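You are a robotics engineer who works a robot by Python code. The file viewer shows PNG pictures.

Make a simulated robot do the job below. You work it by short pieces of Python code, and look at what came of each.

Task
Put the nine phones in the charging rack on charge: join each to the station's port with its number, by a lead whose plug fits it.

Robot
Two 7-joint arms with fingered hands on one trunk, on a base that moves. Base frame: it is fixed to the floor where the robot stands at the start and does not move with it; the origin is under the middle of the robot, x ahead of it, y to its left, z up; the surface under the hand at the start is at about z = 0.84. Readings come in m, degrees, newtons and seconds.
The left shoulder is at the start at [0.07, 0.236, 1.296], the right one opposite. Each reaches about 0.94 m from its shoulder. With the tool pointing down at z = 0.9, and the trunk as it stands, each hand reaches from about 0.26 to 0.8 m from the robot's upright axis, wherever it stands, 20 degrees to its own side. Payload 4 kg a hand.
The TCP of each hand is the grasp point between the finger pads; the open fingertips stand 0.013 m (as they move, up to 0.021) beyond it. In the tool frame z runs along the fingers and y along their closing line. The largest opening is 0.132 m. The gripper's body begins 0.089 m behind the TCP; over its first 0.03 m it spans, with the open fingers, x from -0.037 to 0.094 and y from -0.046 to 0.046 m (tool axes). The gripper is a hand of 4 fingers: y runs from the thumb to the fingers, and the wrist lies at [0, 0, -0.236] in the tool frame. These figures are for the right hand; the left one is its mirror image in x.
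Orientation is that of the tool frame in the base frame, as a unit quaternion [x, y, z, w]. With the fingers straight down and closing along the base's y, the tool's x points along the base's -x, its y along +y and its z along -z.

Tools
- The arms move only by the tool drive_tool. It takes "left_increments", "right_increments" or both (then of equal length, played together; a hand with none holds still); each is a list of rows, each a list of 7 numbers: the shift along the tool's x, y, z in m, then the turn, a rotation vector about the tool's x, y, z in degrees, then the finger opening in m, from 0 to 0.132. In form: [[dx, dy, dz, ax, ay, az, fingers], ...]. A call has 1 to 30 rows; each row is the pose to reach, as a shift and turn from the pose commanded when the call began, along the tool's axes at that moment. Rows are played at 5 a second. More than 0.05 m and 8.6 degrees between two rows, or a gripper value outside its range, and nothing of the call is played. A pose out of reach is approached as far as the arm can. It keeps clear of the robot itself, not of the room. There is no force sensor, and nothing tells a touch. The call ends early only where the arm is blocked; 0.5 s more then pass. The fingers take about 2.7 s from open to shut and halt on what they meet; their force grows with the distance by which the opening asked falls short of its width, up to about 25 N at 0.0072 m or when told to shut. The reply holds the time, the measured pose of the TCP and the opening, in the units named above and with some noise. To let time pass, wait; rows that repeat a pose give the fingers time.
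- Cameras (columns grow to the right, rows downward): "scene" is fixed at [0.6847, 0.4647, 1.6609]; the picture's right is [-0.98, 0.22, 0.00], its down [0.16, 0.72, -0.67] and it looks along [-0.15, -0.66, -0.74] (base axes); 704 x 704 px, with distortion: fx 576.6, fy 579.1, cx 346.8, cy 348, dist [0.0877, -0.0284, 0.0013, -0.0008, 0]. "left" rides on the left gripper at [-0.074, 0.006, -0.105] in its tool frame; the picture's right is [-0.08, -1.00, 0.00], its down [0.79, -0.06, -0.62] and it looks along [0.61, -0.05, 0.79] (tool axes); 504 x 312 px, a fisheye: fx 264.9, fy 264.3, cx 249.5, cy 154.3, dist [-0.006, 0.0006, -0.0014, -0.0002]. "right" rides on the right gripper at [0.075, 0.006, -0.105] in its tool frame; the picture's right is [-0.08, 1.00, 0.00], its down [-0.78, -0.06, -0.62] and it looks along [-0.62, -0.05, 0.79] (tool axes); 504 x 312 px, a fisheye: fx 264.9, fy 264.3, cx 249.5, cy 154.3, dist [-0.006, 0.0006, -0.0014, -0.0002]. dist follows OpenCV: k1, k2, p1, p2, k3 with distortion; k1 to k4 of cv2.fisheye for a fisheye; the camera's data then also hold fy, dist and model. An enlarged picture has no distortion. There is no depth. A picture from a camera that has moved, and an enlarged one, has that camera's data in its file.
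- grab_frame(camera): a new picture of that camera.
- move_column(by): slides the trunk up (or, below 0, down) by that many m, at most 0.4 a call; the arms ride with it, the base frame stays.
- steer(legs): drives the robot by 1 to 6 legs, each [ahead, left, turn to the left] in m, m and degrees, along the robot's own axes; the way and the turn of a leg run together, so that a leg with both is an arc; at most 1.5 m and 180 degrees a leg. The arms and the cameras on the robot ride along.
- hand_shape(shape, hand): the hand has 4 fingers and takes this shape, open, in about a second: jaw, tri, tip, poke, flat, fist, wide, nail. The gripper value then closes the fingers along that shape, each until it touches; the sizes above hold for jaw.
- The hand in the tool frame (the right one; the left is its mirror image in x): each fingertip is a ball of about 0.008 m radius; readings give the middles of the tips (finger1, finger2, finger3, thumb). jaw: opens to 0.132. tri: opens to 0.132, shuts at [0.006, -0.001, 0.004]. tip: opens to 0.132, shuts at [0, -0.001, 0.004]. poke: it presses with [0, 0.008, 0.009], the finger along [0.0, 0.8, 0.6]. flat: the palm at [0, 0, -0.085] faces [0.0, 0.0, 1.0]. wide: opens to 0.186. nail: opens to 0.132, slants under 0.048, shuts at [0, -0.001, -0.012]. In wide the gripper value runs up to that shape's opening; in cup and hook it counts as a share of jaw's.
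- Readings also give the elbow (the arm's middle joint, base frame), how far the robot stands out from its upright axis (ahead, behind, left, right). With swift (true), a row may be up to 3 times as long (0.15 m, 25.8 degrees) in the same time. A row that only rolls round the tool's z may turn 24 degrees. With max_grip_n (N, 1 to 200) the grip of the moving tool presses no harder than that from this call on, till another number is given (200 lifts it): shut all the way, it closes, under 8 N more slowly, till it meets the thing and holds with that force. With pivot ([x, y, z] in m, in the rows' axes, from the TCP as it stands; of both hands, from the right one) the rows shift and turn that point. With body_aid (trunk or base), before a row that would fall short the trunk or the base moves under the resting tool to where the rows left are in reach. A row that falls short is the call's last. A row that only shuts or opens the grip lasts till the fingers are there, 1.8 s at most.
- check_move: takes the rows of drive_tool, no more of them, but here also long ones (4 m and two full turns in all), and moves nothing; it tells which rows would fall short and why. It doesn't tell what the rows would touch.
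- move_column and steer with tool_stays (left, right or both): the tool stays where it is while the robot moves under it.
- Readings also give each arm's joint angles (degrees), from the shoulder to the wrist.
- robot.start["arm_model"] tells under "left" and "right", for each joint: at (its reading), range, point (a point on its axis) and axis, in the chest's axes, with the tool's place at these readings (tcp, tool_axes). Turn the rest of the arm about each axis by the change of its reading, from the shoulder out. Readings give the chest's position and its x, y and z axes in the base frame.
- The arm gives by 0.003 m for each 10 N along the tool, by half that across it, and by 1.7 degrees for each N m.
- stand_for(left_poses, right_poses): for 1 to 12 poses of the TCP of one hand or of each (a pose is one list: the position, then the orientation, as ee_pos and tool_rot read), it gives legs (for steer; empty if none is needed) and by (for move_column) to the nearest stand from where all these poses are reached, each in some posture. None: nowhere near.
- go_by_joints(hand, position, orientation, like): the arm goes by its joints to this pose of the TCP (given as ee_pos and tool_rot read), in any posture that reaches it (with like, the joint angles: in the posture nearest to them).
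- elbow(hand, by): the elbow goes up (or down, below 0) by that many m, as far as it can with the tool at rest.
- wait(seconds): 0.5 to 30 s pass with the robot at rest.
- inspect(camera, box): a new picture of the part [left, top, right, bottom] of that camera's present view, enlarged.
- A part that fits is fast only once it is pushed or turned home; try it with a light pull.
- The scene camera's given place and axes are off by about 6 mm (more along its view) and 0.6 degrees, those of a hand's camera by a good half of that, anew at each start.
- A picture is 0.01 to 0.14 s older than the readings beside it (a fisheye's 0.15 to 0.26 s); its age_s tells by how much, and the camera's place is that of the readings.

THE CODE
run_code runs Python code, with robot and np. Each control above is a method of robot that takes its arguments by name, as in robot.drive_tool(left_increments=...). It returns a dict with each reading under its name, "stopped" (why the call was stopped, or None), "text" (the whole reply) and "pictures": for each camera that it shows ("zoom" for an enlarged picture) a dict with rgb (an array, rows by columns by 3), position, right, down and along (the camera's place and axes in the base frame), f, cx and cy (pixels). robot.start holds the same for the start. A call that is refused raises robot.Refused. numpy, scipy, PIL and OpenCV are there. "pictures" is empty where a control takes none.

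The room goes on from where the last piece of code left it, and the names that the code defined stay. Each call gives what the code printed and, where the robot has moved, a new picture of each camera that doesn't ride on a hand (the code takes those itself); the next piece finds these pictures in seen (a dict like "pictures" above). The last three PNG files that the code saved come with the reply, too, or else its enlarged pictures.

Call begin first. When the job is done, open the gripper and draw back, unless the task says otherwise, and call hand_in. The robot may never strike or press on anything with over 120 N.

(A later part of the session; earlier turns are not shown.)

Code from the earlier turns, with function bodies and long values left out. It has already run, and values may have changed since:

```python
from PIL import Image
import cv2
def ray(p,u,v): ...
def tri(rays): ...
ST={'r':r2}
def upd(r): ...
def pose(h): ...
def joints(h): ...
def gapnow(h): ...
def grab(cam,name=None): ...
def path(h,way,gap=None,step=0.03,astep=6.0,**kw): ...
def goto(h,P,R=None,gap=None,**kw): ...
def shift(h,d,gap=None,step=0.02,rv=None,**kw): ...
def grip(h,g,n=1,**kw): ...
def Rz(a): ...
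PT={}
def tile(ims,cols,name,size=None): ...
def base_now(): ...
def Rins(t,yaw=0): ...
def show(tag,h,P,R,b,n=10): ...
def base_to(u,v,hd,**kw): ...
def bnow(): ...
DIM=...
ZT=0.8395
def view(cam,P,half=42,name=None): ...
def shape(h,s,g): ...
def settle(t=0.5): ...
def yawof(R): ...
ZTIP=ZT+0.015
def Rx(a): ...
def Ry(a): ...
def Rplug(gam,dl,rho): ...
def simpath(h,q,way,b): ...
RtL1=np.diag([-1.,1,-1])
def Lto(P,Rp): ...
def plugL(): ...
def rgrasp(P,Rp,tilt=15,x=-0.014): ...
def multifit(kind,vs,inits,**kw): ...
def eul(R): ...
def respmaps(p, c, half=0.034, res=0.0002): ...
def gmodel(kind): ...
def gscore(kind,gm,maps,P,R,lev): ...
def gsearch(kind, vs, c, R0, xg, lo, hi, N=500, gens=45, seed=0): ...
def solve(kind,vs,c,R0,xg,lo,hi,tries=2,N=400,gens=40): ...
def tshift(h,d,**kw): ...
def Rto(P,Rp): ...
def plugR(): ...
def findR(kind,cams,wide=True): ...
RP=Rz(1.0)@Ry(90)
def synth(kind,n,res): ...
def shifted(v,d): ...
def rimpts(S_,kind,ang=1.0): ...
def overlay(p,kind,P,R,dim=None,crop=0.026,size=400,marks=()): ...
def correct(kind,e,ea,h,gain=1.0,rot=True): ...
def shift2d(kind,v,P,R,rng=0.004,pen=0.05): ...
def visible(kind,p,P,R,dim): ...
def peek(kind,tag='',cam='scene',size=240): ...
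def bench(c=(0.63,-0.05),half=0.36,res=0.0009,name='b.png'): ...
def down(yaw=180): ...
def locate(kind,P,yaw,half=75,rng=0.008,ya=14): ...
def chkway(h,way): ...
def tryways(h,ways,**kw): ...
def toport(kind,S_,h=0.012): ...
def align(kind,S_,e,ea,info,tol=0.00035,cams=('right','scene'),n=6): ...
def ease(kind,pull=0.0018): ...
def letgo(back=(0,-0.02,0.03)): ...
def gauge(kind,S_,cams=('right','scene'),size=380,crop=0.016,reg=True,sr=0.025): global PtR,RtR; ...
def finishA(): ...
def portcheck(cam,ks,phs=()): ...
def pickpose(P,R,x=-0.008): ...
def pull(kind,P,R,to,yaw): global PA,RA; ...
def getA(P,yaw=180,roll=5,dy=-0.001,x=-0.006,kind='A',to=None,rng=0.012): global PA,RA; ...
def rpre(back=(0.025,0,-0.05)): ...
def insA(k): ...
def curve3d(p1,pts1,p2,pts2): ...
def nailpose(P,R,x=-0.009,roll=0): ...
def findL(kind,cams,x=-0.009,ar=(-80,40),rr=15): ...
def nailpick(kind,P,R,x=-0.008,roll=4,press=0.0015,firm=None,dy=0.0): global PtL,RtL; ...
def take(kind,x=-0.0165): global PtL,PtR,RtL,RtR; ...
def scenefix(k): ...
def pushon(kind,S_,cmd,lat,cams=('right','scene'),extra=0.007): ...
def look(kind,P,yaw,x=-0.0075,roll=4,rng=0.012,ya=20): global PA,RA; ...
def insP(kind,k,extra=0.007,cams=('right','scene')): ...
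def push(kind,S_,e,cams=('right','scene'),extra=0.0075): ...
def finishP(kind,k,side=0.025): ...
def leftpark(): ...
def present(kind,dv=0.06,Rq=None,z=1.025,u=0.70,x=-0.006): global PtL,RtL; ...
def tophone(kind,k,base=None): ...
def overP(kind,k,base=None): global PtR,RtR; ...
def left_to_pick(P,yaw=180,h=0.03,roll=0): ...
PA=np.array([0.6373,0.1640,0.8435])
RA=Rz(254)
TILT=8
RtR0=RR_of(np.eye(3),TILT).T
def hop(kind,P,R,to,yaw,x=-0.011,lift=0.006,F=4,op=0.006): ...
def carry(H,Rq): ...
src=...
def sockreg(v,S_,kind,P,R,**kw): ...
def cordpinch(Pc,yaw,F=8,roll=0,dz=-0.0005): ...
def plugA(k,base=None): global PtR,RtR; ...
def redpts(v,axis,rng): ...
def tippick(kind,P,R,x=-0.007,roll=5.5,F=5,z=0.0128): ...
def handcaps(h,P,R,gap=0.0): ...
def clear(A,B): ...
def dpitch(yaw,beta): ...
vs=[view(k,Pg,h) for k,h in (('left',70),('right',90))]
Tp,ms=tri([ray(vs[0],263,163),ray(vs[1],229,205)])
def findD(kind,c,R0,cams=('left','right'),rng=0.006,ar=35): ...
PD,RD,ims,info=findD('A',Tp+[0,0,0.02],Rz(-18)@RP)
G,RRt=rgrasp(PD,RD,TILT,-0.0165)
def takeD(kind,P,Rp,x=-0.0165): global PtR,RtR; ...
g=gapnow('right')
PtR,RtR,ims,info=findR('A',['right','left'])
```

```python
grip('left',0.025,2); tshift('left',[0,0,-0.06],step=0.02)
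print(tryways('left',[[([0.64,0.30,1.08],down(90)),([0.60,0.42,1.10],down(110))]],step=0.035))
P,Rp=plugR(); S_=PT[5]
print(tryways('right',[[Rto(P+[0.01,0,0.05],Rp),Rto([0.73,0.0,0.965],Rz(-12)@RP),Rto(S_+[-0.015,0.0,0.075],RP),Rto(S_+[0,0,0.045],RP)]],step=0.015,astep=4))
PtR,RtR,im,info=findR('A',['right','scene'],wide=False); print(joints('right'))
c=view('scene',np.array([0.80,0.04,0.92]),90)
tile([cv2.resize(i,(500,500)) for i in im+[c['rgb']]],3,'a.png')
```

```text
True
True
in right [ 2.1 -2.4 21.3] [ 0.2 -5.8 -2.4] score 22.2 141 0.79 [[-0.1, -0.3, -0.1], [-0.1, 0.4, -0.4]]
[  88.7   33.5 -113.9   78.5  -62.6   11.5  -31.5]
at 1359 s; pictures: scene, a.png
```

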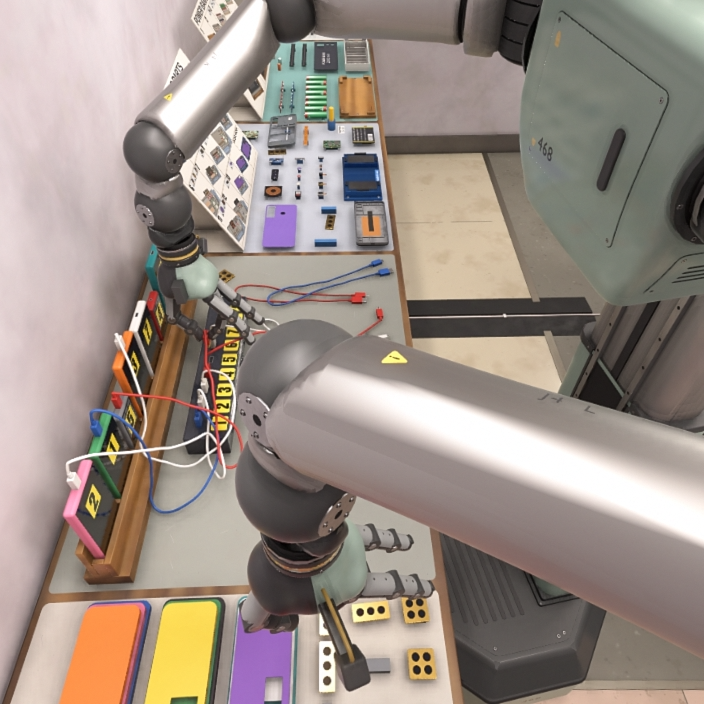

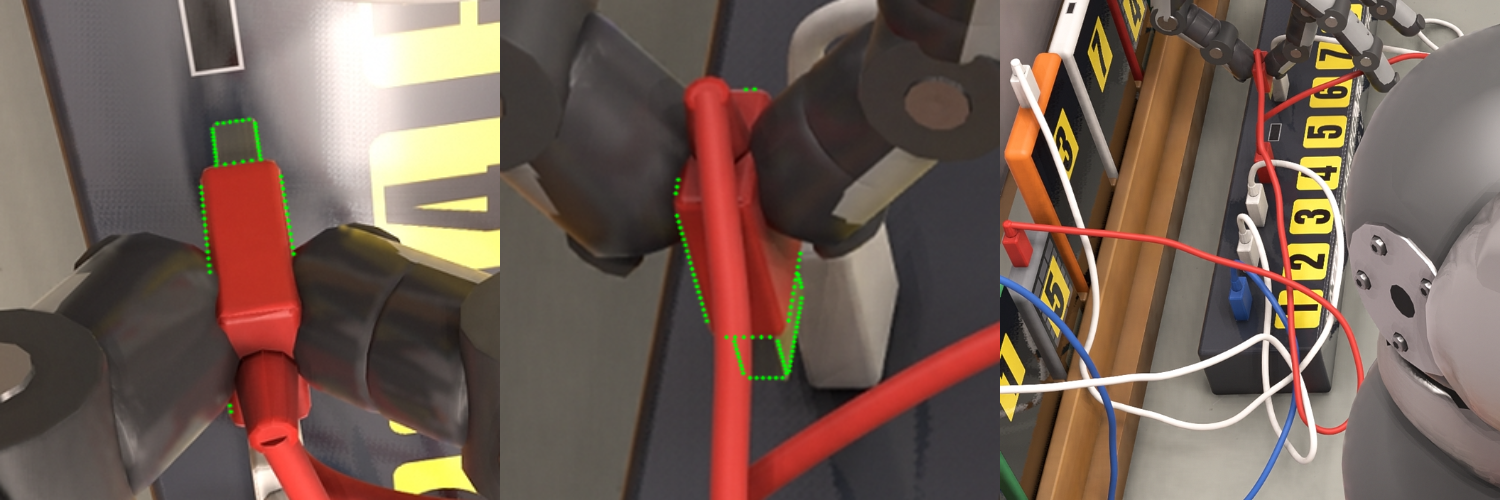

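```python
ST['log']=[]; goto('right',*Rto(PT[5]+[0,0,0.0088+0.008],RP),step=0.008); ok=insA(5); print(ok)
tile([cv2.resize(i,(300,300)) for i in ST['log']],4,'a.png')
```

```text
tip [-0.2  1.5  8.8] ang [-1.5 -0.6 -1.7] inl 0.66 miss 0.61 right:NONE(0.54/0.80)
tip [0.04 1.39 8.95] ang [-2.  -1.2 -2. ] inl 0.62 miss 0.51 right:NONE(0.52/0.80)
no reliable measure
False
at 1361 s; pictures: scene, a.png
```

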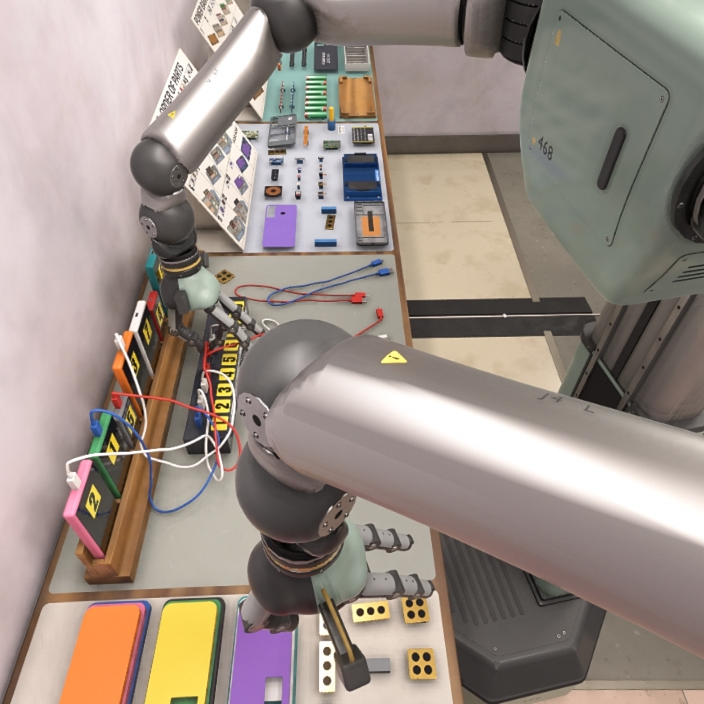

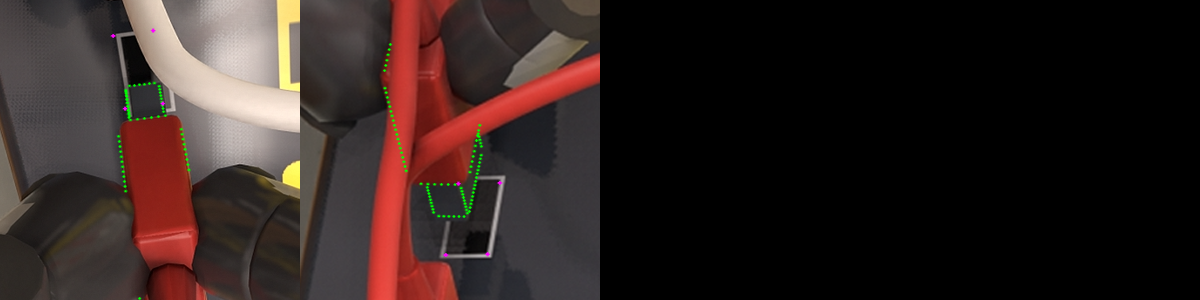

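```python
src2=src.replace("hat=False):","hat=False,occ=False):").replace("    T_,d=synth(","    if occ:\n        wb=cv2.morphologyEx((g>140).astype(np.uint8),cv2.MORPH_OPEN,cv2.getStructuringElement(cv2.MORPH_ELLIPSE,(19,19))); co=((im.max(2).astype(int)-im.min(2))>70).astype(np.uint8)*(kind=='A')\n        m=m*(1-cv2.dilate(np.maximum(wb,co).astype(np.uint8),np.ones((7,7))))\n    T_,d=synth(")
exec(src2)
def sockreg(v,S_,kind,P,R,**kw):
    a=sockreg0(v,S_,kind,P,R,**kw)
    for o in (dict(hat=True),dict(hat=True,occ=True),dict(occ=True)):
        if a[1]>0.8: break
        b=sockreg0(v,S_,kind,P,R,**o,**kw)
        if b[1]>a[1] and (b[2]>0.18 or not o.get('occ')): a=b
    if kind=='R' and a[2]<0.42: return a[0],0.0,a[2]
    return a
e,ea,info=gauge('A',PT[5],size=500); tile(ST['ims'],2,'a.png')
```

```text
tip [0.35 1.32 8.72] ang [-1.7 -0.4 -0.8] inl 0.72 miss 0.08 r:0.78/0.44/[-1.   0.2]
at 1362 s; pictures: scene, a.png
```

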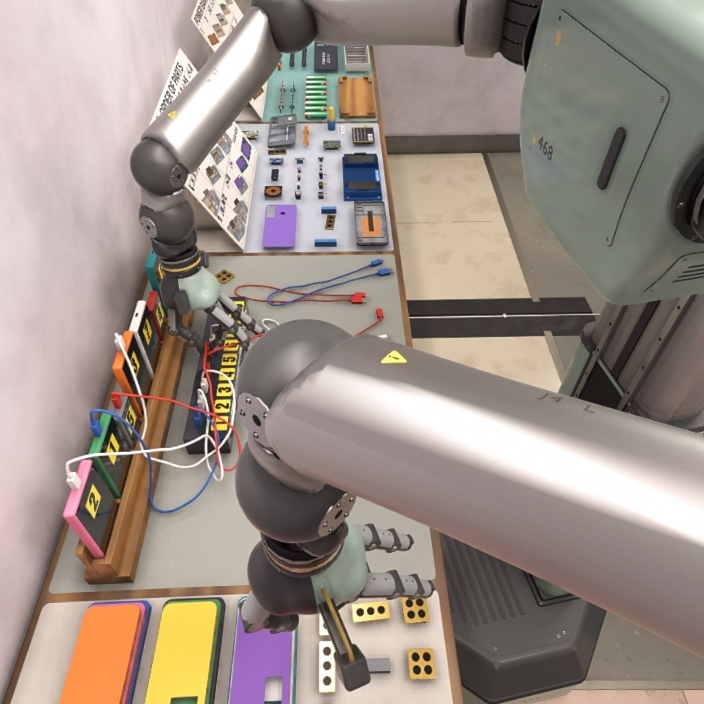

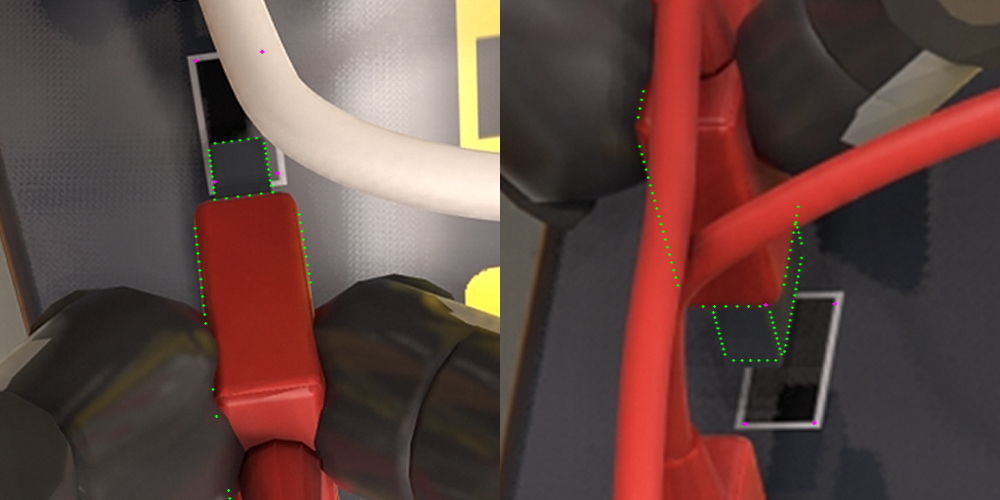

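```python
e,ea,info,ok=align('A',PT[5],e,ea,info); print(ok); tile([cv2.resize(i,(500,500)) for i in ST['ims']],2,'a.png')
```

```text
tip [0.24 0.91 4.52] ang [0.6 0.5 0.7] inl 0.7 miss 0.1 r:0.75/0.36/[ 0.  -0.3]
tip [ 0.5  -1.41  1.22] ang [ 1.5 -0.2  0.1] inl 0.72 miss 0.32 right:NONE(0.40/0.42)
tip [ 0.21 -0.54  1.89] ang [2.1 1.1 0.6] inl 0.76 miss 0.28 r:0.74/0.20/[-0.5 -1.4]
tip [ 0.   -0.07  2.39] ang [ 1.9 -0.2  0.4] inl 0.81 miss 0.18 r:0.79/0.19/[-0.2  0.5]
tip [-0.31  0.19  2.58] ang [ 0.9 -0.1  0.2] inl 0.81 miss 0.07 r:0.79/0.26/[-0.4 -1.2]
True
at 1366 s; pictures: scene, a.png
```

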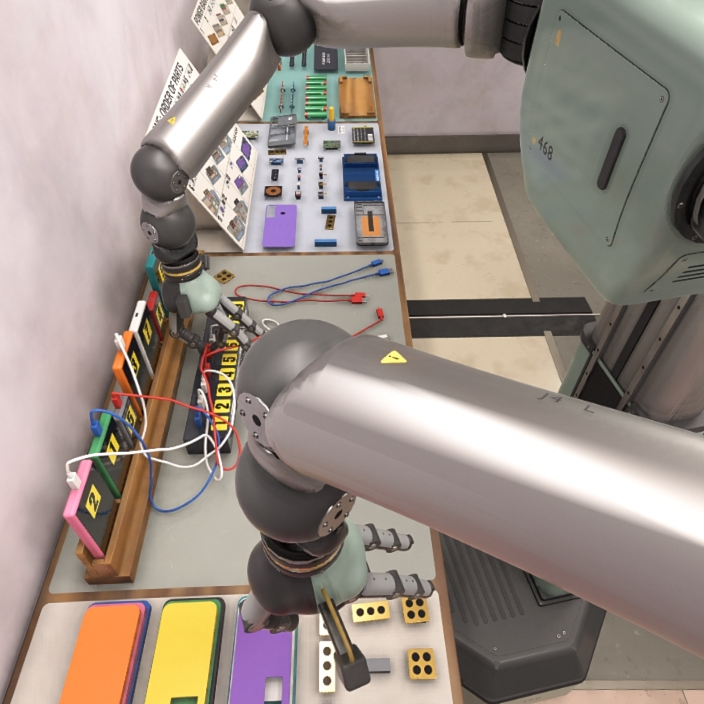

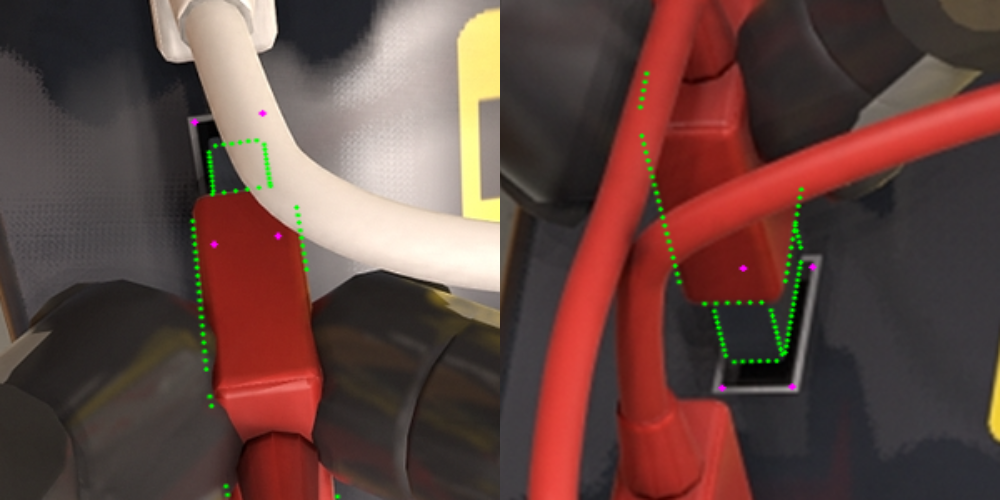

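```python
ok,ims=push('A',PT[5],e); print(ok); tile(ims,6,'a.png')
```

```text
tip [-0.11  1.12 -1.03] ang [1.4 0.3 0.5] inl 0.8 miss 0.2 r:0.75/0.22/[-1.  -1.2]
tip [ 0.02  0.69 -1.84] ang [ 1.6  0.6 -0. ] inl 0.82 miss 0.2 r:0.77/0.19/[ 0.1 -1.2]
not sure it entered; holding
False
at 1369 s; pictures: scene, a.png
```

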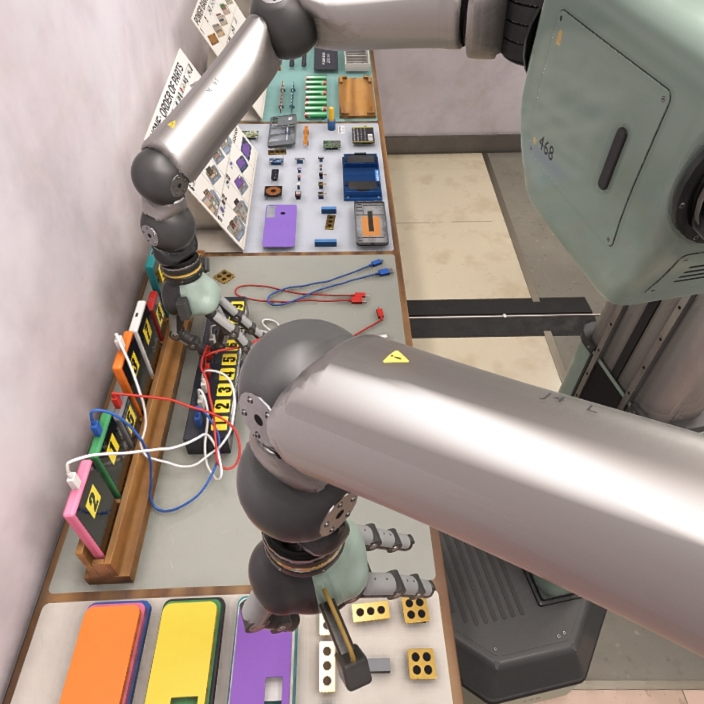

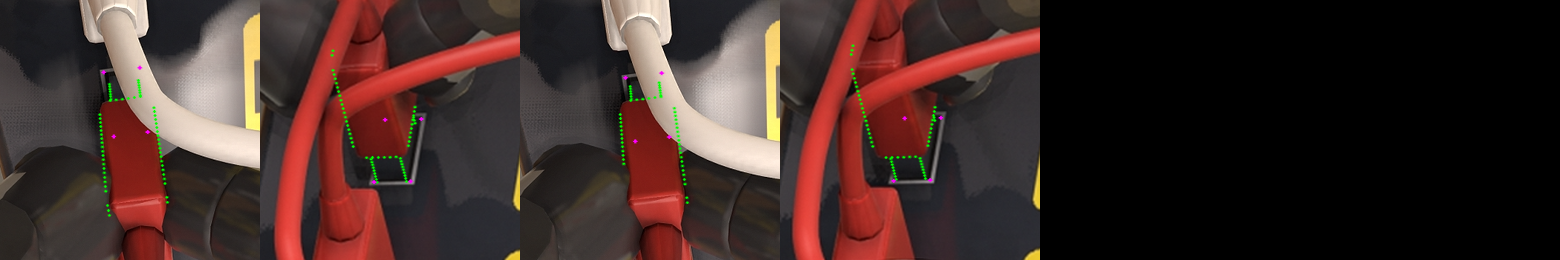

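```python
ok,ims=pushon('A',PT[5],*ST['push'],extra=0.0075); print(ok); tile(ims,6,'a.png')
```

```text
tip [ 0.01  0.65 -1.86] ang [ 1.6  0.8 -0.3] inl 0.85 miss 0.09 r:0.71/0.19/[ 0.2 -1.4]
tip [-0.27  0.8  -3.01] ang [ 1.4  1.1 -0.1] inl 0.76 miss 0.31 right:NONE(0.41/0.29)
tip [ 0.07 -0.31 -4.65] ang [ 1.2  1.2 -0. ] inl 0.86 miss 0.22 right:NONE(0.40/0.28)
tip [-0.08  0.51 -7.98] ang [1.2 0.3 0.4] inl 0.68 miss 0.24 right:NONE(0.39/0.08)
tip [ 0.11 -0.64 -8.66] ang [ 0.9  1.2 -0.1] inl 0.72 miss 0.12 right:NONE(0.45/0.12)
cmd -16.3 lat [ 1.3 -3.6  0. ]
True
at 1374 s; pictures: scene, a.png
```

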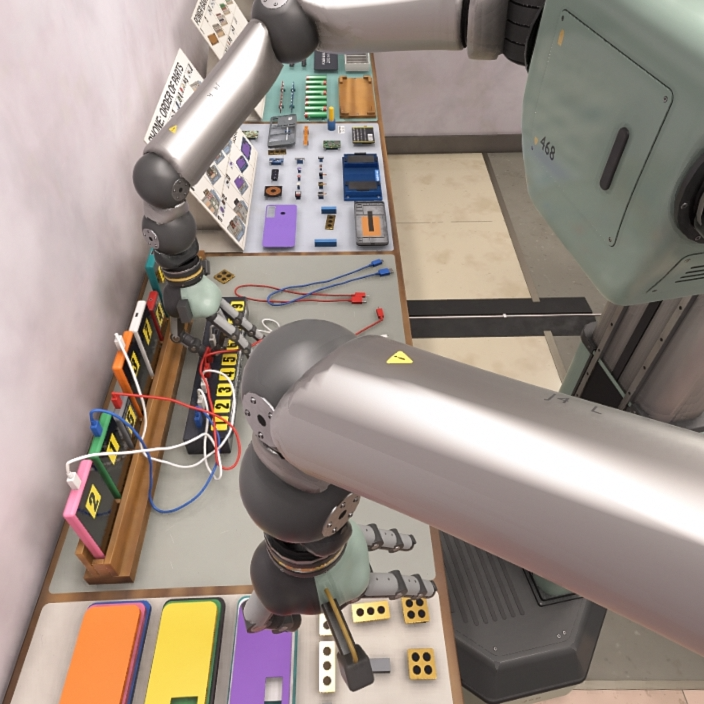

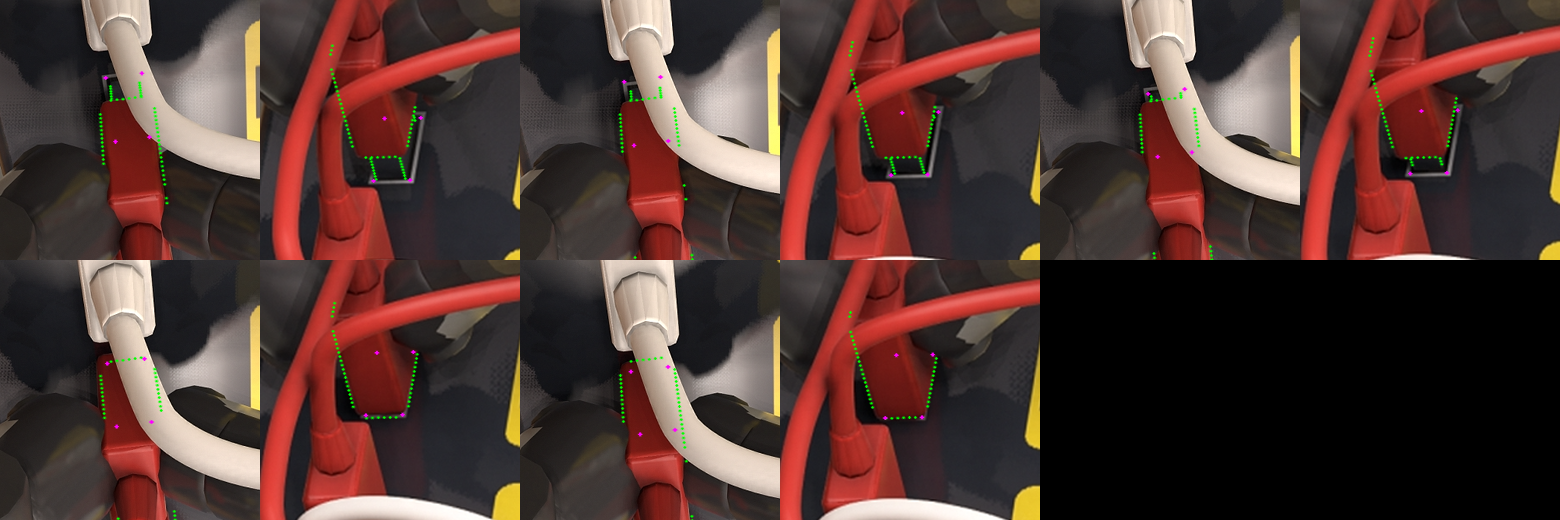

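```python
def finishA(side=0.004):
    ims=ease('A'); grip('right',0.02,2); ST['floor']=None
    shift('right',[0,-side,0.03],step=0.01); shift('right',[0,-side,0.06],step=0.02); bv=base_now()[1]
    path('right',[([0.74,pose('right')[0][1]-0.03,1.07],Rins(10,10)),([0.71,max(bv-0.2,-0.40),1.12],Rins(15,40))]); return ims
ims=finishA(); 
tryways('left',[[([0.50,0.50,1.10],down(130))]],step=0.035)
v=bench(c=(0.62,-0.08),half=0.32,res=0.0006,name='b.png')
```

```text
pushed side 0.01 up 0.51 mm (as height 0.75) 0.88 [ 0.806  -0.073   0.9068] 0.0057
eased side -0.02 up 0.13 mm (as height 0.19) 0.79 [ 0.8055 -0.0726  0.9052] 0.0052
pulled side -0.08 up -0.06 mm (as height -0.09) 0.88 [ 0.8052 -0.0725  0.9055] 0.0052
at 1384 s; pictures: scene, b.png
```

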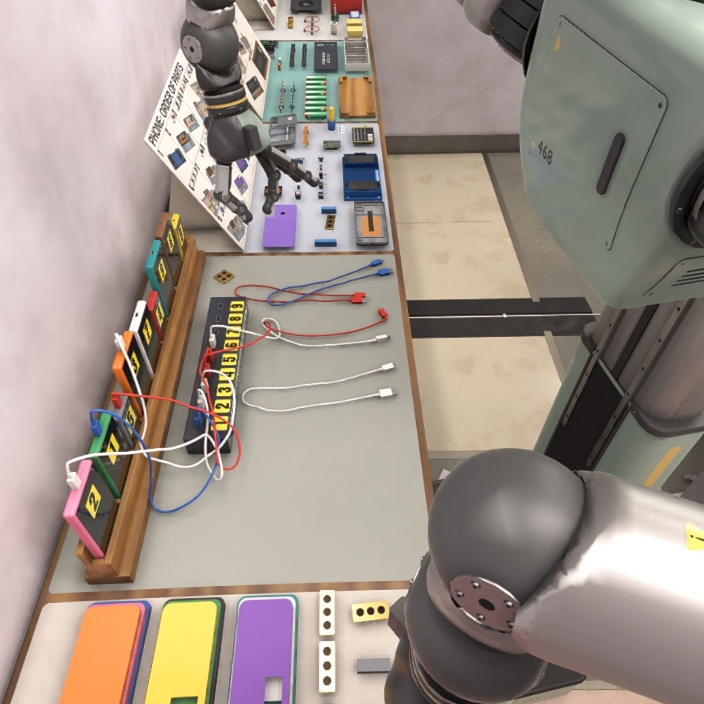

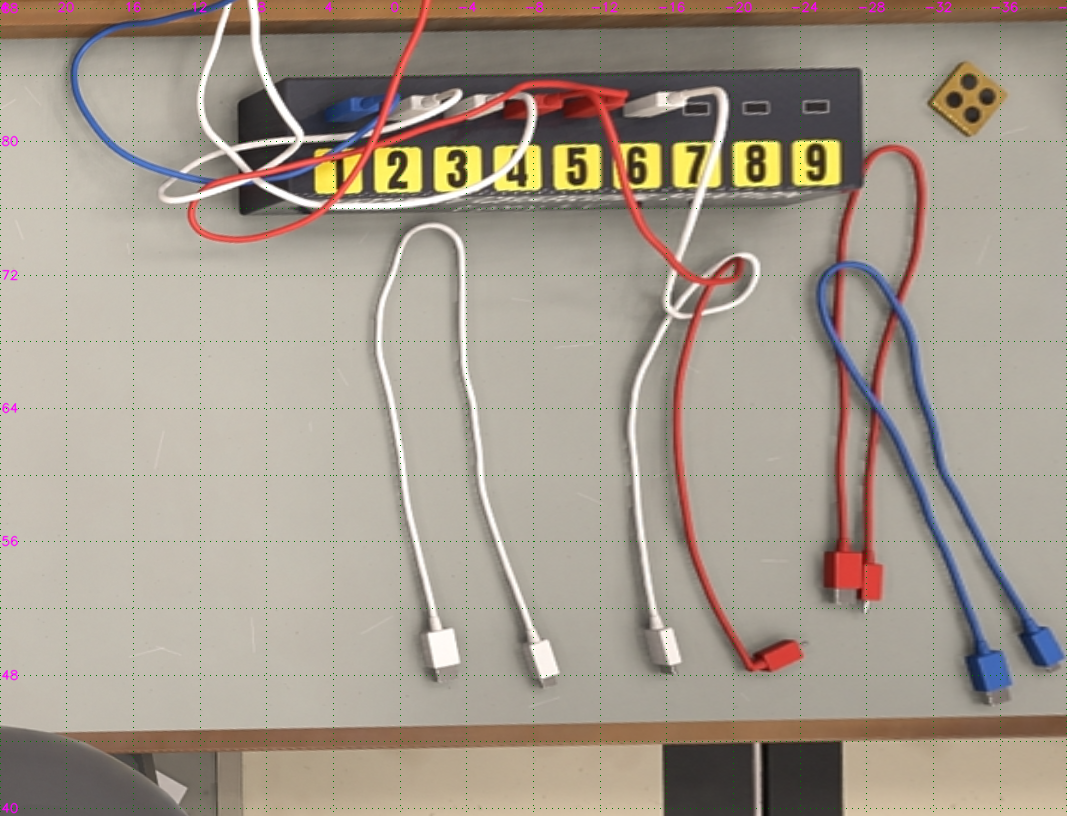

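```python
G,RL=nailpose(np.array([0.474,-0.356,ZT+0.004]),Rz(198),-0.006,4)
for b in ((0.2,-0.38,12),(0.2,-0.32,0),(0.2,-0.30,-10),(0.17,-0.30,0),(0.2,-0.25,-15)):
    show(str(b),'left',G,RL,(*b,1.37),n=6)
print(ST['r']['text'])
print(robot.start['text'][:3000] if 'text' in robot.start else robot.start.keys())
```

```text
(0.2, -0.38, 12) [(21, [74, 2, -119, 110, -63, -26, 111], np.float64(1.26))]
(0.2, -0.32, 0) [(20, [74, 1, -119, 110, -64, -27, 124], np.float64(1.26)), (15, [-11, 3, -42, 113, -20, -100, -11], np.float64(1.02))]
(0.2, -0.3, -10) [(21, [74, 6, -120, 113, -63, -29, 132], np.float64(1.26)), (15, [-13, 5, -39, 116, -18, -100, -5], np.float64(1.03))]
(0.17, -0.3, 0) [(21, [74, 0, -118, 104, -63, -23, 120], np.float64(1.26)), (15, [-7, -1, -42, 108, -18, -100, -13], np.float64(1.02))]
(0.2, -0.25, -15) [(20, [74, 3, -119, 109, -64, -27, 137], np.float64(1.26)), (15, [-9, 3, -42, 112, -16, -100, 1], np.float64(1.02))]
time: 1384.0
left_ee_pos: [0.596, 0.382, 1.1002]
left_tool_rot: [0.855, -0.519, -0.001, 0.001]
left_finger_gap: 0.0254
left_shape: tip
left_fingertips: [[-0.0232, 0.102, -0.0114], [0.0, 0.021, 0.0045], [0.0231, 0.1022, -0.0116], [0.0002, -0.0217, 0.0039]]
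left_joint angles: [128.3, 76.8, -129.8, 122.4, -83.8, 5.9, -19.0]
left_elbow: [0.3669, 0.5444, 1.4406]
right_ee_pos: [0.6535, -0.3307, 1.1184]
right_tool_rot: [0.85, -0.511, -0.111, -0.068]
right_finger_gap: 0.0219
right_shape: tip
right_fingertips: [[0.0229, 0.1017, -0.0119], [0.0, 0.0177, 0.0048], [-0.0226, 0.1028, -0.0116], [-0.0006, -0.0194, 0.0026]]
right_joint angles: [117.3, 60.2, -120.4, 108.9, -74.8, 24.5, -70.7]
right_elbow: [0.4435, -0.5458, 1.4688]
left joints allow a turn about the tool's z of: [150.0, -190.0]
trunk travel left (down, up): [-0.876, 0.064]
robot x, y, heading: [0.1973, -0.0253, -0.6]
stands out: [0.545, 0.288, 0.641, 0.608]
chest position: [0.1966, -0.0237, 1.3931]
chest axes: [[1.0, -0.0085, 0.0002], [0.0085, 1.0, 0.0027], [-0.0002, -0.0027, 1.0]]
time: 0.0
left_ee_pos: [0.4053, 0.0714, 1.1174]
left_tool_rot: [0.001, 1.0, 0.001, -0.001]
left_finger_gap: 0.1317
left_shape: jaw
left_fingertips: [[-0.0225, 0.0739, 0.0055], [-0.0005, 0.0741, 0.0048], [0.023, 0.0735, 0.0053], [-0.0001, -0.0754, 0.0046]]
left_joint angles: [116.9, 25.6, -93.6, 122.4, -83.6, 24.6, -82.6]
left_elbow: [0.3649, 0.357, 1.4421]
right_ee_pos: [0.5075, -0.4401, 1.1866]
right_tool_rot: [0.0, 1.0, 0.0, -0.001]
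right_finger_gap: 0.132
right_shape: jaw
right_fingertips: [[0.0233, 0.0737, 0.0045], [0.0001, 0.074, 0.0046], [-0.0228, 0.0735, 0.0049], [0.0002, -0.0751, 0.0042]]
right_joint angles: [-23.2, 139.8, 17.3, 94.9, -69.1, 43.0, 31.5]
right_elbow: [0.205, -0.4538, 1.5305]
trunk travel left (down, up): [-0.775, 0.165]
robot x, y, heading: [-0.0011, 0.0005, 0.2]
stands out: [0.561, 0.288, 0.418, 0.534]
chest position: [0.0048, -0.0012, 1.2964]
chest axes: [[1.0, 0.0, -0.0033], [0.0, 1.0, 0.001], [0.0033, -0.001, 1.0]]
at 1384 s; pictures: none, as the robot has not moved
```

```python
ok=tryways('right',[[([0.55,-0.42,1.10],Rins(0,0)),([0.33,-0.58,1.02],Rins(-25,-10))],[([0.55,-0.42,1.10],Rins(0,0)),([0.36,-0.55,1.05],Rins(-15,0))]],step=0.04,astep=7); print(ok,joints('right'))
settle(); g=grab('right'); Image.fromarray(cv2.resize(g['rgb'],(1008,624))).save('a.png')
```

```text
NO WAY right right hand would fall short: row 1, 2, 3, 4 (row 1: joint 3, 5 at its end (1 is at the shoulder); short by 0.009 m and 1.0 degrees; another posture of the arm reaches the last pose; with body_aid the robot looks for a place from which the rows are in reach)
right fingertips at the last pose, as now bent (base frame): [[0.13, -0.608, 1.07], [0.215, -0.609, 1.047], [0.138, -0.564, 1.058], [0.253, -0
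False [ 117.3   60.2 -120.4  108.9  -74.8   24.5  -70.7]
at 1385 s; pictures: scene, a.png
```

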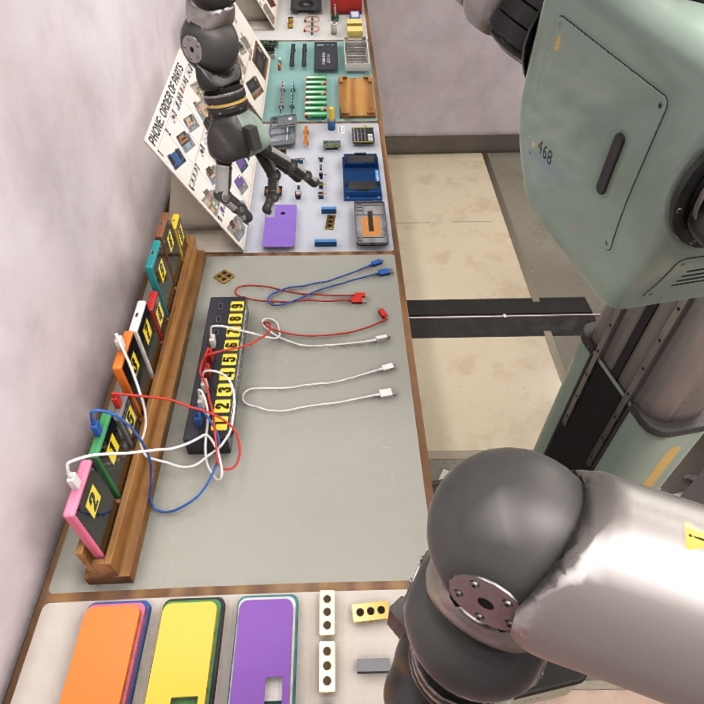

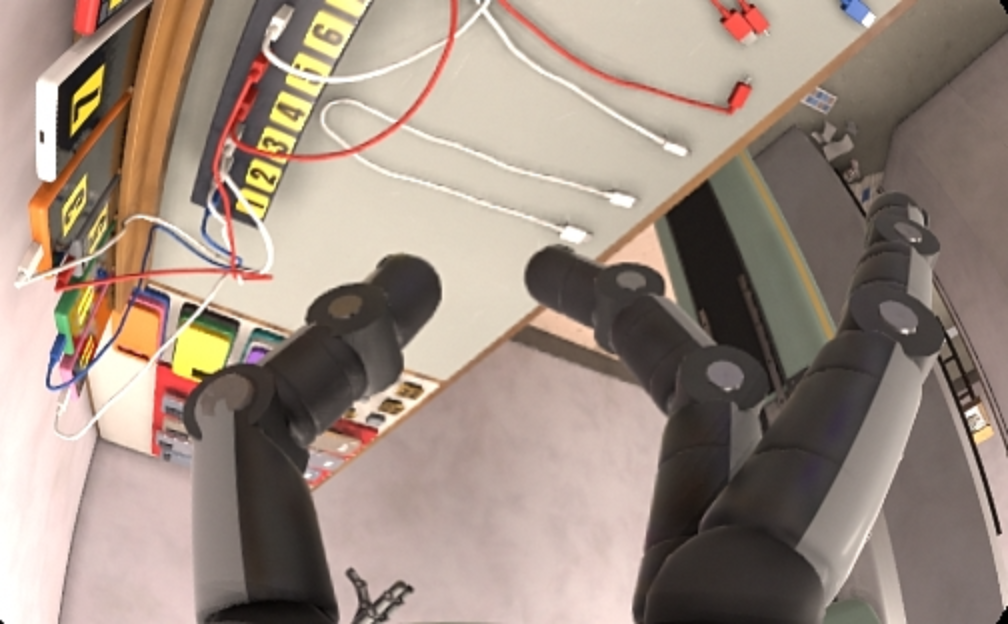

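```python
tryways('left',[[([0.60,0.34,1.08],down(150))]],step=0.035)
base_to(0.2,-0.235,12); print(base_now(),pose('right')[0])
ok=tryways('right',[[([0.62,-0.58,1.03],Rins(20,10)),([0.45,-0.78,1.0],Rins(20,-10)),([0.30,-0.85,0.98],Rins(15,-20))],[([0.62,-0.58,1.03],Rins(25,10)),([0.45,-0.78,1.0],Rins(30,-20)),([0.30,-0.85,0.98],Rins(30,-30))]],step=0.04,astep=7); print(ok,joints('right'))
settle(); g=grab('right'); Image.fromarray(cv2.resize(g['rgb'],(1008,624))).save('a.png')
```

```text
(np.float64(0.19931271744581128), np.float64(-0.2331391229810351), np.float64(11.8)) [ 0.7138 -0.4368  1.1191]
True [  76.8  142.  -115.2   95.2  -59.9   22.7 -106. ]
at 1393 s; pictures: scene, a.png
```

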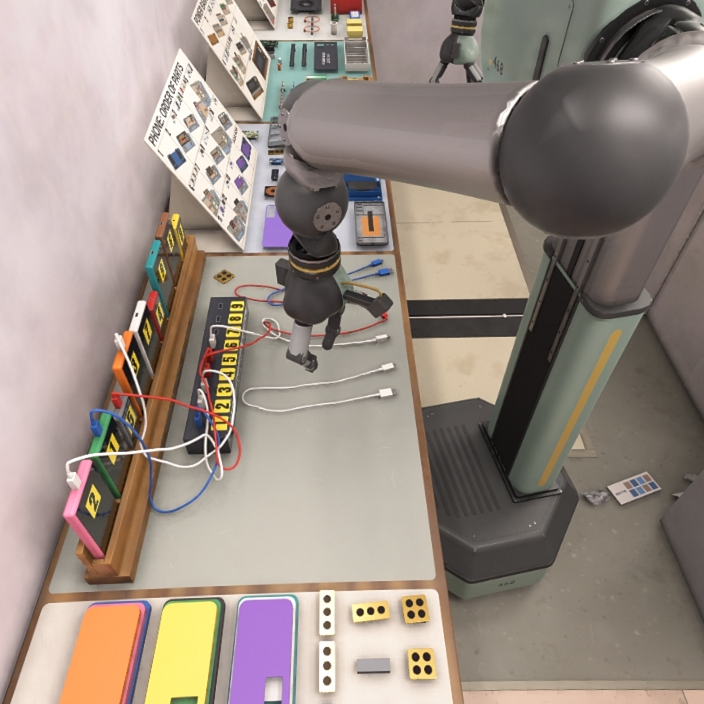

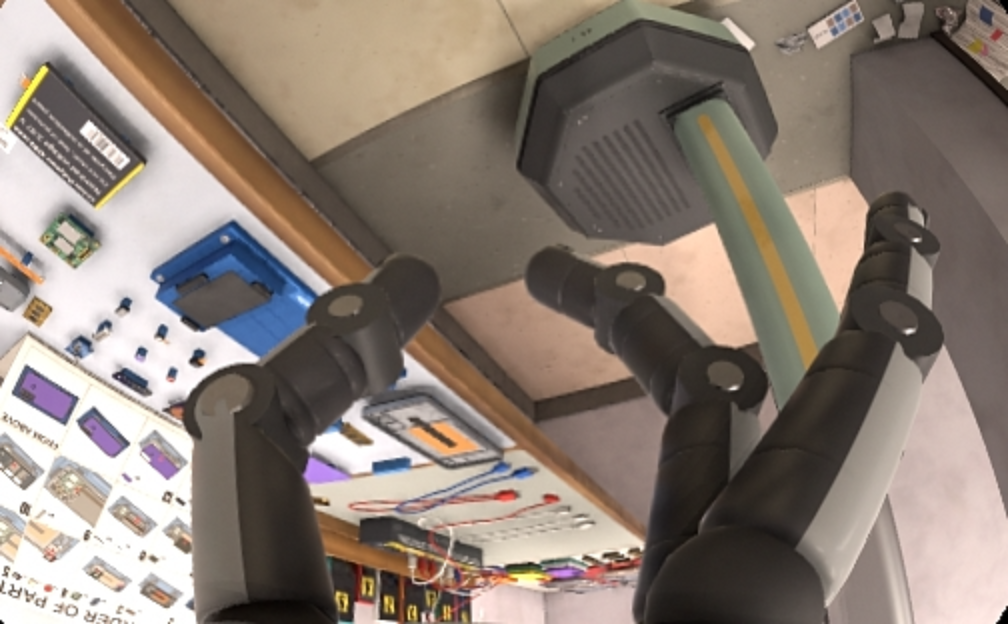

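```python
print(tryways('right',[[([0.45,-0.78,1.02],Rins(20,-10)),([0.62,-0.58,1.05],Rins(20,10)),([0.68,-0.45,1.09],Rins(18,40))]],step=0.04,astep=7))
base_to(0.2,-0.37,11); print(base_now(),pose('right')[0],joints('right'))
info=look('A',[0.474,-0.356,ZT+0.004],195,x=-0.0065,roll=4,ya=25); print(info and info['inl'])
```

```text
True
(np.float64(0.1990648290706057), np.float64(-0.3675273239190395), np.float64(11.700000000000001)) [ 0.6809 -0.5896  1.0871] [ 92.5  69.6 -92.9 113.6 -83.9  17.5 -73.4]
loc [ 0.4726 -0.3585  0.8435] 196.4 23.7 138 0.91
[  79.7   -0.6 -119.8  113.2  -62.1  -22.9  113.8]
0.91
at 1408 s; pictures: scene, a.png
```

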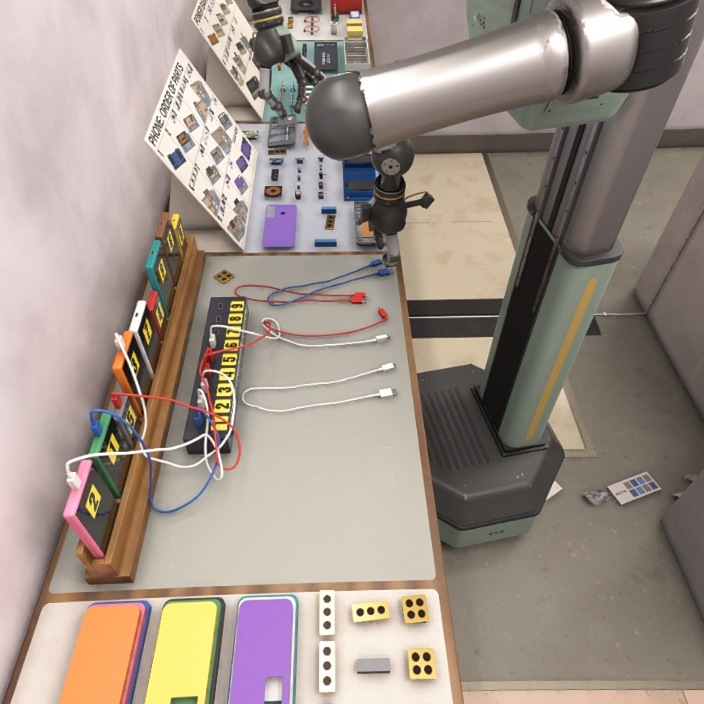

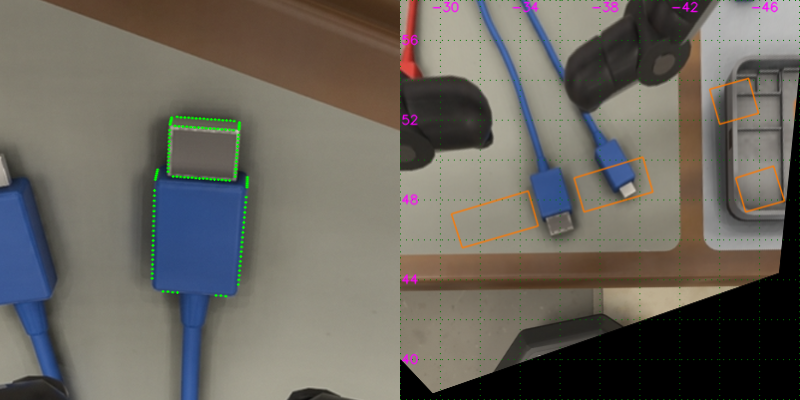

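```python
def drag(kind,P,R,to,yaw,x=-0.011,roll=6):
    W=DIM[kind][1]
    G,RL=pickpose(P,R,x); G[2]=ZTIP+0.001; RL=RL@Rx(-roll)
    goto('left',G+[0,0,0.015],RL); shift('left',G-pose('left')[0],step=0.008)
    grip('left',0.0,2,max_grip_n=4); g=gapnow('left')
    P2=np.array([to[0],to[1],P[2]]); G2,RL2=pickpose(P2,Rz(yaw),x); G2[2]=G[2]
    dy=(yaw-yawof(R)+180)%360-180
    shift('left',G2-G,step=0.008,rv=[0,0,dy]); print('drag gaps',g,gapnow('left'))
    grip('left',W+0.01,2); shift('left',[0,0,0.025])
    return P2,Rz(yaw)
shift('left',[0,0,0.015]); shape('left','tip',0.022)
PA,RA=drag('A',PA,RA,(0.459,-0.318),172,roll=7)
info=look('A',PA,176,x=-0.0065,roll=3,ya=25); print(info and info['inl'])
```

```text
drag gaps 0.0122 0.0098
loc [ 0.4598 -0.3264  0.8435] 181.7 23.5 159 0.84
[  84.4    1.1 -125.2  119.   -57.3  -22.4   97.1]
0.84
at 1425 s; pictures: scene, a.png
```

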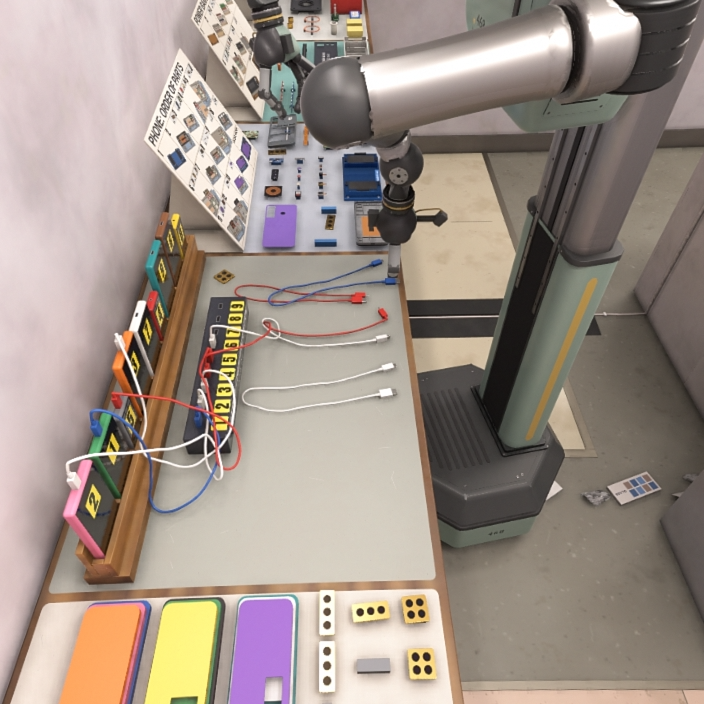

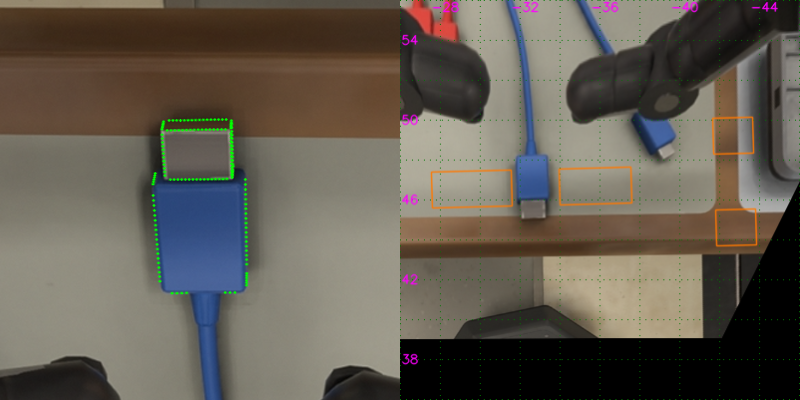

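```python
Rq=Rplug(50,40,70)
for dv in (0.08,0.12,0.16):
    H=np.array([0.69,base_now()[1]+dv,1.02]); G,RRt=rgrasp(H,Rq,8,-0.0165); show('R%.2f'%dv,'right',G,RRt,bnow(),n=5); show('L','left',H,Rq@RtL1.T,bnow(),n=5)
```

```text
R0.08 [(16, [77, 47, -103, 128, -33, -41, -143], np.float64(1.33))]
L [(34, [36, 49, -78, 110, -1, 1, -91], np.float64(1.2))]
R0.12 [(19, [78, 39, -103, 125, -36, -43, -138], np.float64(1.33))]
L [(34, [36, 54, -77, 110, -2, 6, -90], np.float64(1.21))]
R0.16 [(24, [78, 31, -102, 120, -39, -43, -133], np.float64(1.33))]
L [(36, [36, 58, -75, 108, -3, 12, -89], np.float64(1.23))]
at 1425 s; pictures: none, as the robot has not moved
```

```python
ims,info=nailpick('A',PA,RA,x=-0.0068,roll=3,dy=-0.001,firm=0)
if gapnow('left')>0.007 and info['inl']>0.7:
    ims2=present('A',dv=0.14,z=1.01,u=0.68,x=-0.0068); print(ST['pres']); ims+=ims2
tile(ims,4,'a.png')
```

```text
pick gap 0.0101 0.0099 0.0099 dz [ 0.0014 -0.0013 -0.0009] seen [0.8 0.9 0. ]
in left [-5.6 -3.  -1. ] [-0.1  1.1 -0.8] score 15.8 103 0.86 gap 0.0099
in left [-7.7 -4.1 -0.3] [  0.7 -17.   -0.3] score 31.1 283 0.83 gap 0.009
[  68.2   54.5 -122.2  111.9   23.9    4.9  -79.1] [  97.7   32.1 -114.2  130.9  -39.3  -40.  -117.4]
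True
at 1443 s; pictures: scene, a.png
```

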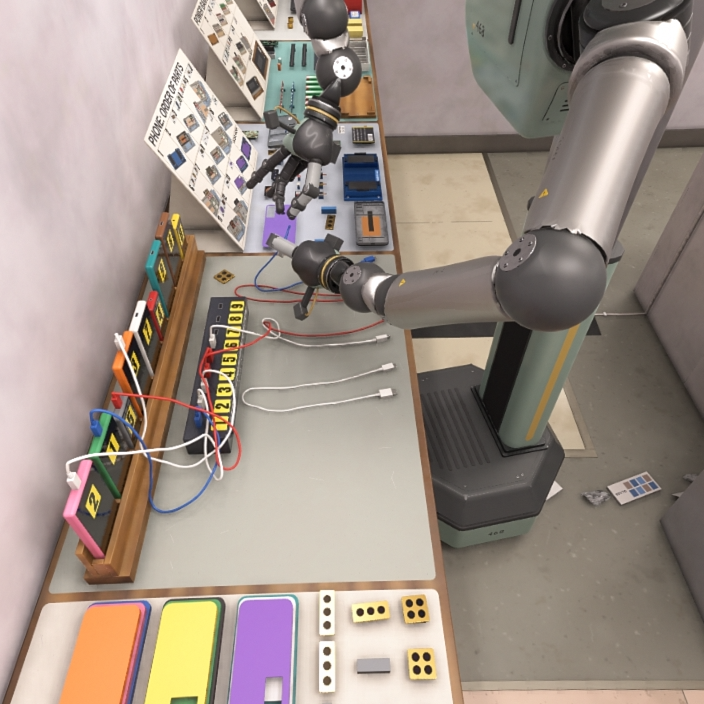

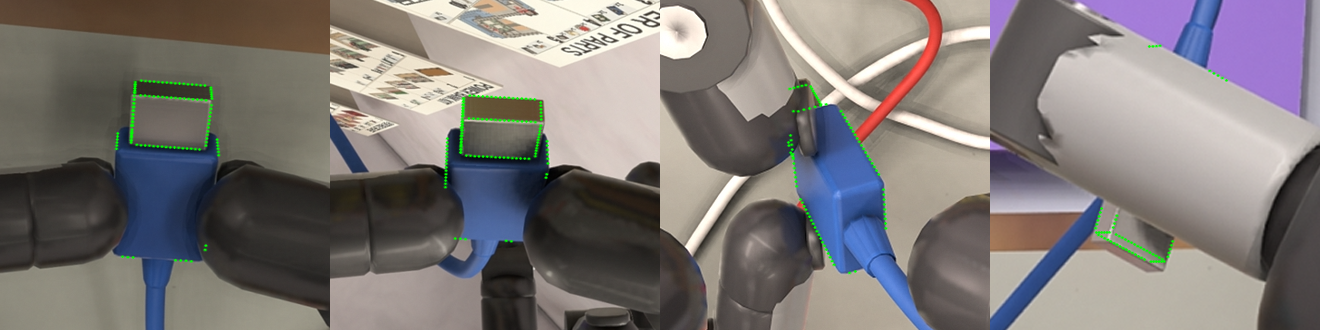

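```python
rpre(); ok=plugA(7,base=(0.2,-0.20,12)); print(ok)
tile([cv2.resize(i,(300,300)) for i in ST['log']],4,'a.png')
```

```text
take err [1.1 1.8 0.1]
right gap 0.0034 0.0023
in right [ 2.3 -2.5 21.2] [ 3.6 -4.  -2.8] score 34.3 324 0.86 [[0.1, 0.8, 0.3], [0.3, 0.1, -1.0], [-0.0, -0.5, 0.6]]
in right [ 2.7 -3.2 20.7] [ 3.5 -5.7 -3.3] score 26.1 144 0.83 [[-0.1, 0.1, -0.1], [0.1, -0.1, 0.1]]
tip [-0.25  0.82  7.33] ang [0.  0.2 0.5] inl 0.79 miss 0.03 r:0.89/0.73/[-0.1 -0.9]
tip [0.12 0.5  4.99] ang [0.6 0.5 1.1] inl 0.75 miss 0.04 r:0.84/0.60/[ 0.4 -0.8]
tip [0.24 0.18 1.9 ] ang [1.1 0.  0.8] inl 0.76 miss 0.04 r:0.80/0.48/[-0. -1.]
tip [-0.03  0.47 -0.21] ang [2.7 0.4 0.5] inl 0.78 miss 0.23 r:0.90/0.42/[ 0.5 -1.4]
tip [ 0.04  0.36 -1.53] ang [3.8 0.1 0.2] inl 0.88 miss 0.06 r:0.84/0.30/[ 1.1 -0.7]
not sure it entered; holding
tip [ 0.03  0.68 -1.57] ang [4.9 0.2 0.4] inl 0.88 miss 0.02 r:0.80/0.31/[ 1.  -0.6]
tip [ 0.02  0.62 -0.86] ang [2.  0.6 0.8] inl 0.86 miss 0.04 r:0.83/0.36/[-0.2 -1.1]
tip [ 0.99 -1.69  1.74] ang [-1.3 -0.1  0.3] inl 0.8 miss 0.14 r:0.60/0.34/[-0.3  0.1]
tip [-0.2   0.92  2.94] ang [-0.5  0.2  0.6] inl 0.78 miss 0.06 r:0.86/0.55/[-0.4 -2.3]
tip [-0.03  0.05  1.95] ang [-1.  -0.2  0.3] inl 0.8 miss 0.04 r:0.85/0.44/[-1.1  0.8]
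tip [-0.01 -0.01 -0.37] ang [-0.9  0.1 -0.2] inl 0.88 miss 0.05 r:0.73/0.39/[-0.9 -0.6]
tip [ 0.01  0.76 -2.46] ang [-0.7 -0.3 -0.3] inl 0.7 miss 0.02 r:0.81/0.35/[ 0.1 -0.7]
tip [ 0.03  0.13 -3.3 ] ang [-0.5  0.2 -0.3] inl 0.8 miss 0.14 r:0.69/0.22/[-0.7  0.6]
tip [-0.04 -0.32 -4.38] ang [-0.8  1.1  0. ] inl 0.76 miss 0.1 r:0.80/0.25/[ 0.6 -0.7]
tip [-0.02 -0.39 -7.88] ang [-1.  -0.9 -0.6] inl 0.86 miss 0.27 right:NONE(0.77/0.08)
tip [ 0.27 -1.17 -8.36] ang [-1.2 -2.1 -1.3] inl 0.75 miss 0.6 right:NONE(0.55/0.13)
cmd -16.3 lat [ 1.6 -3.7  0. ]
True
at 1481 s; pictures: scene, a.png
```

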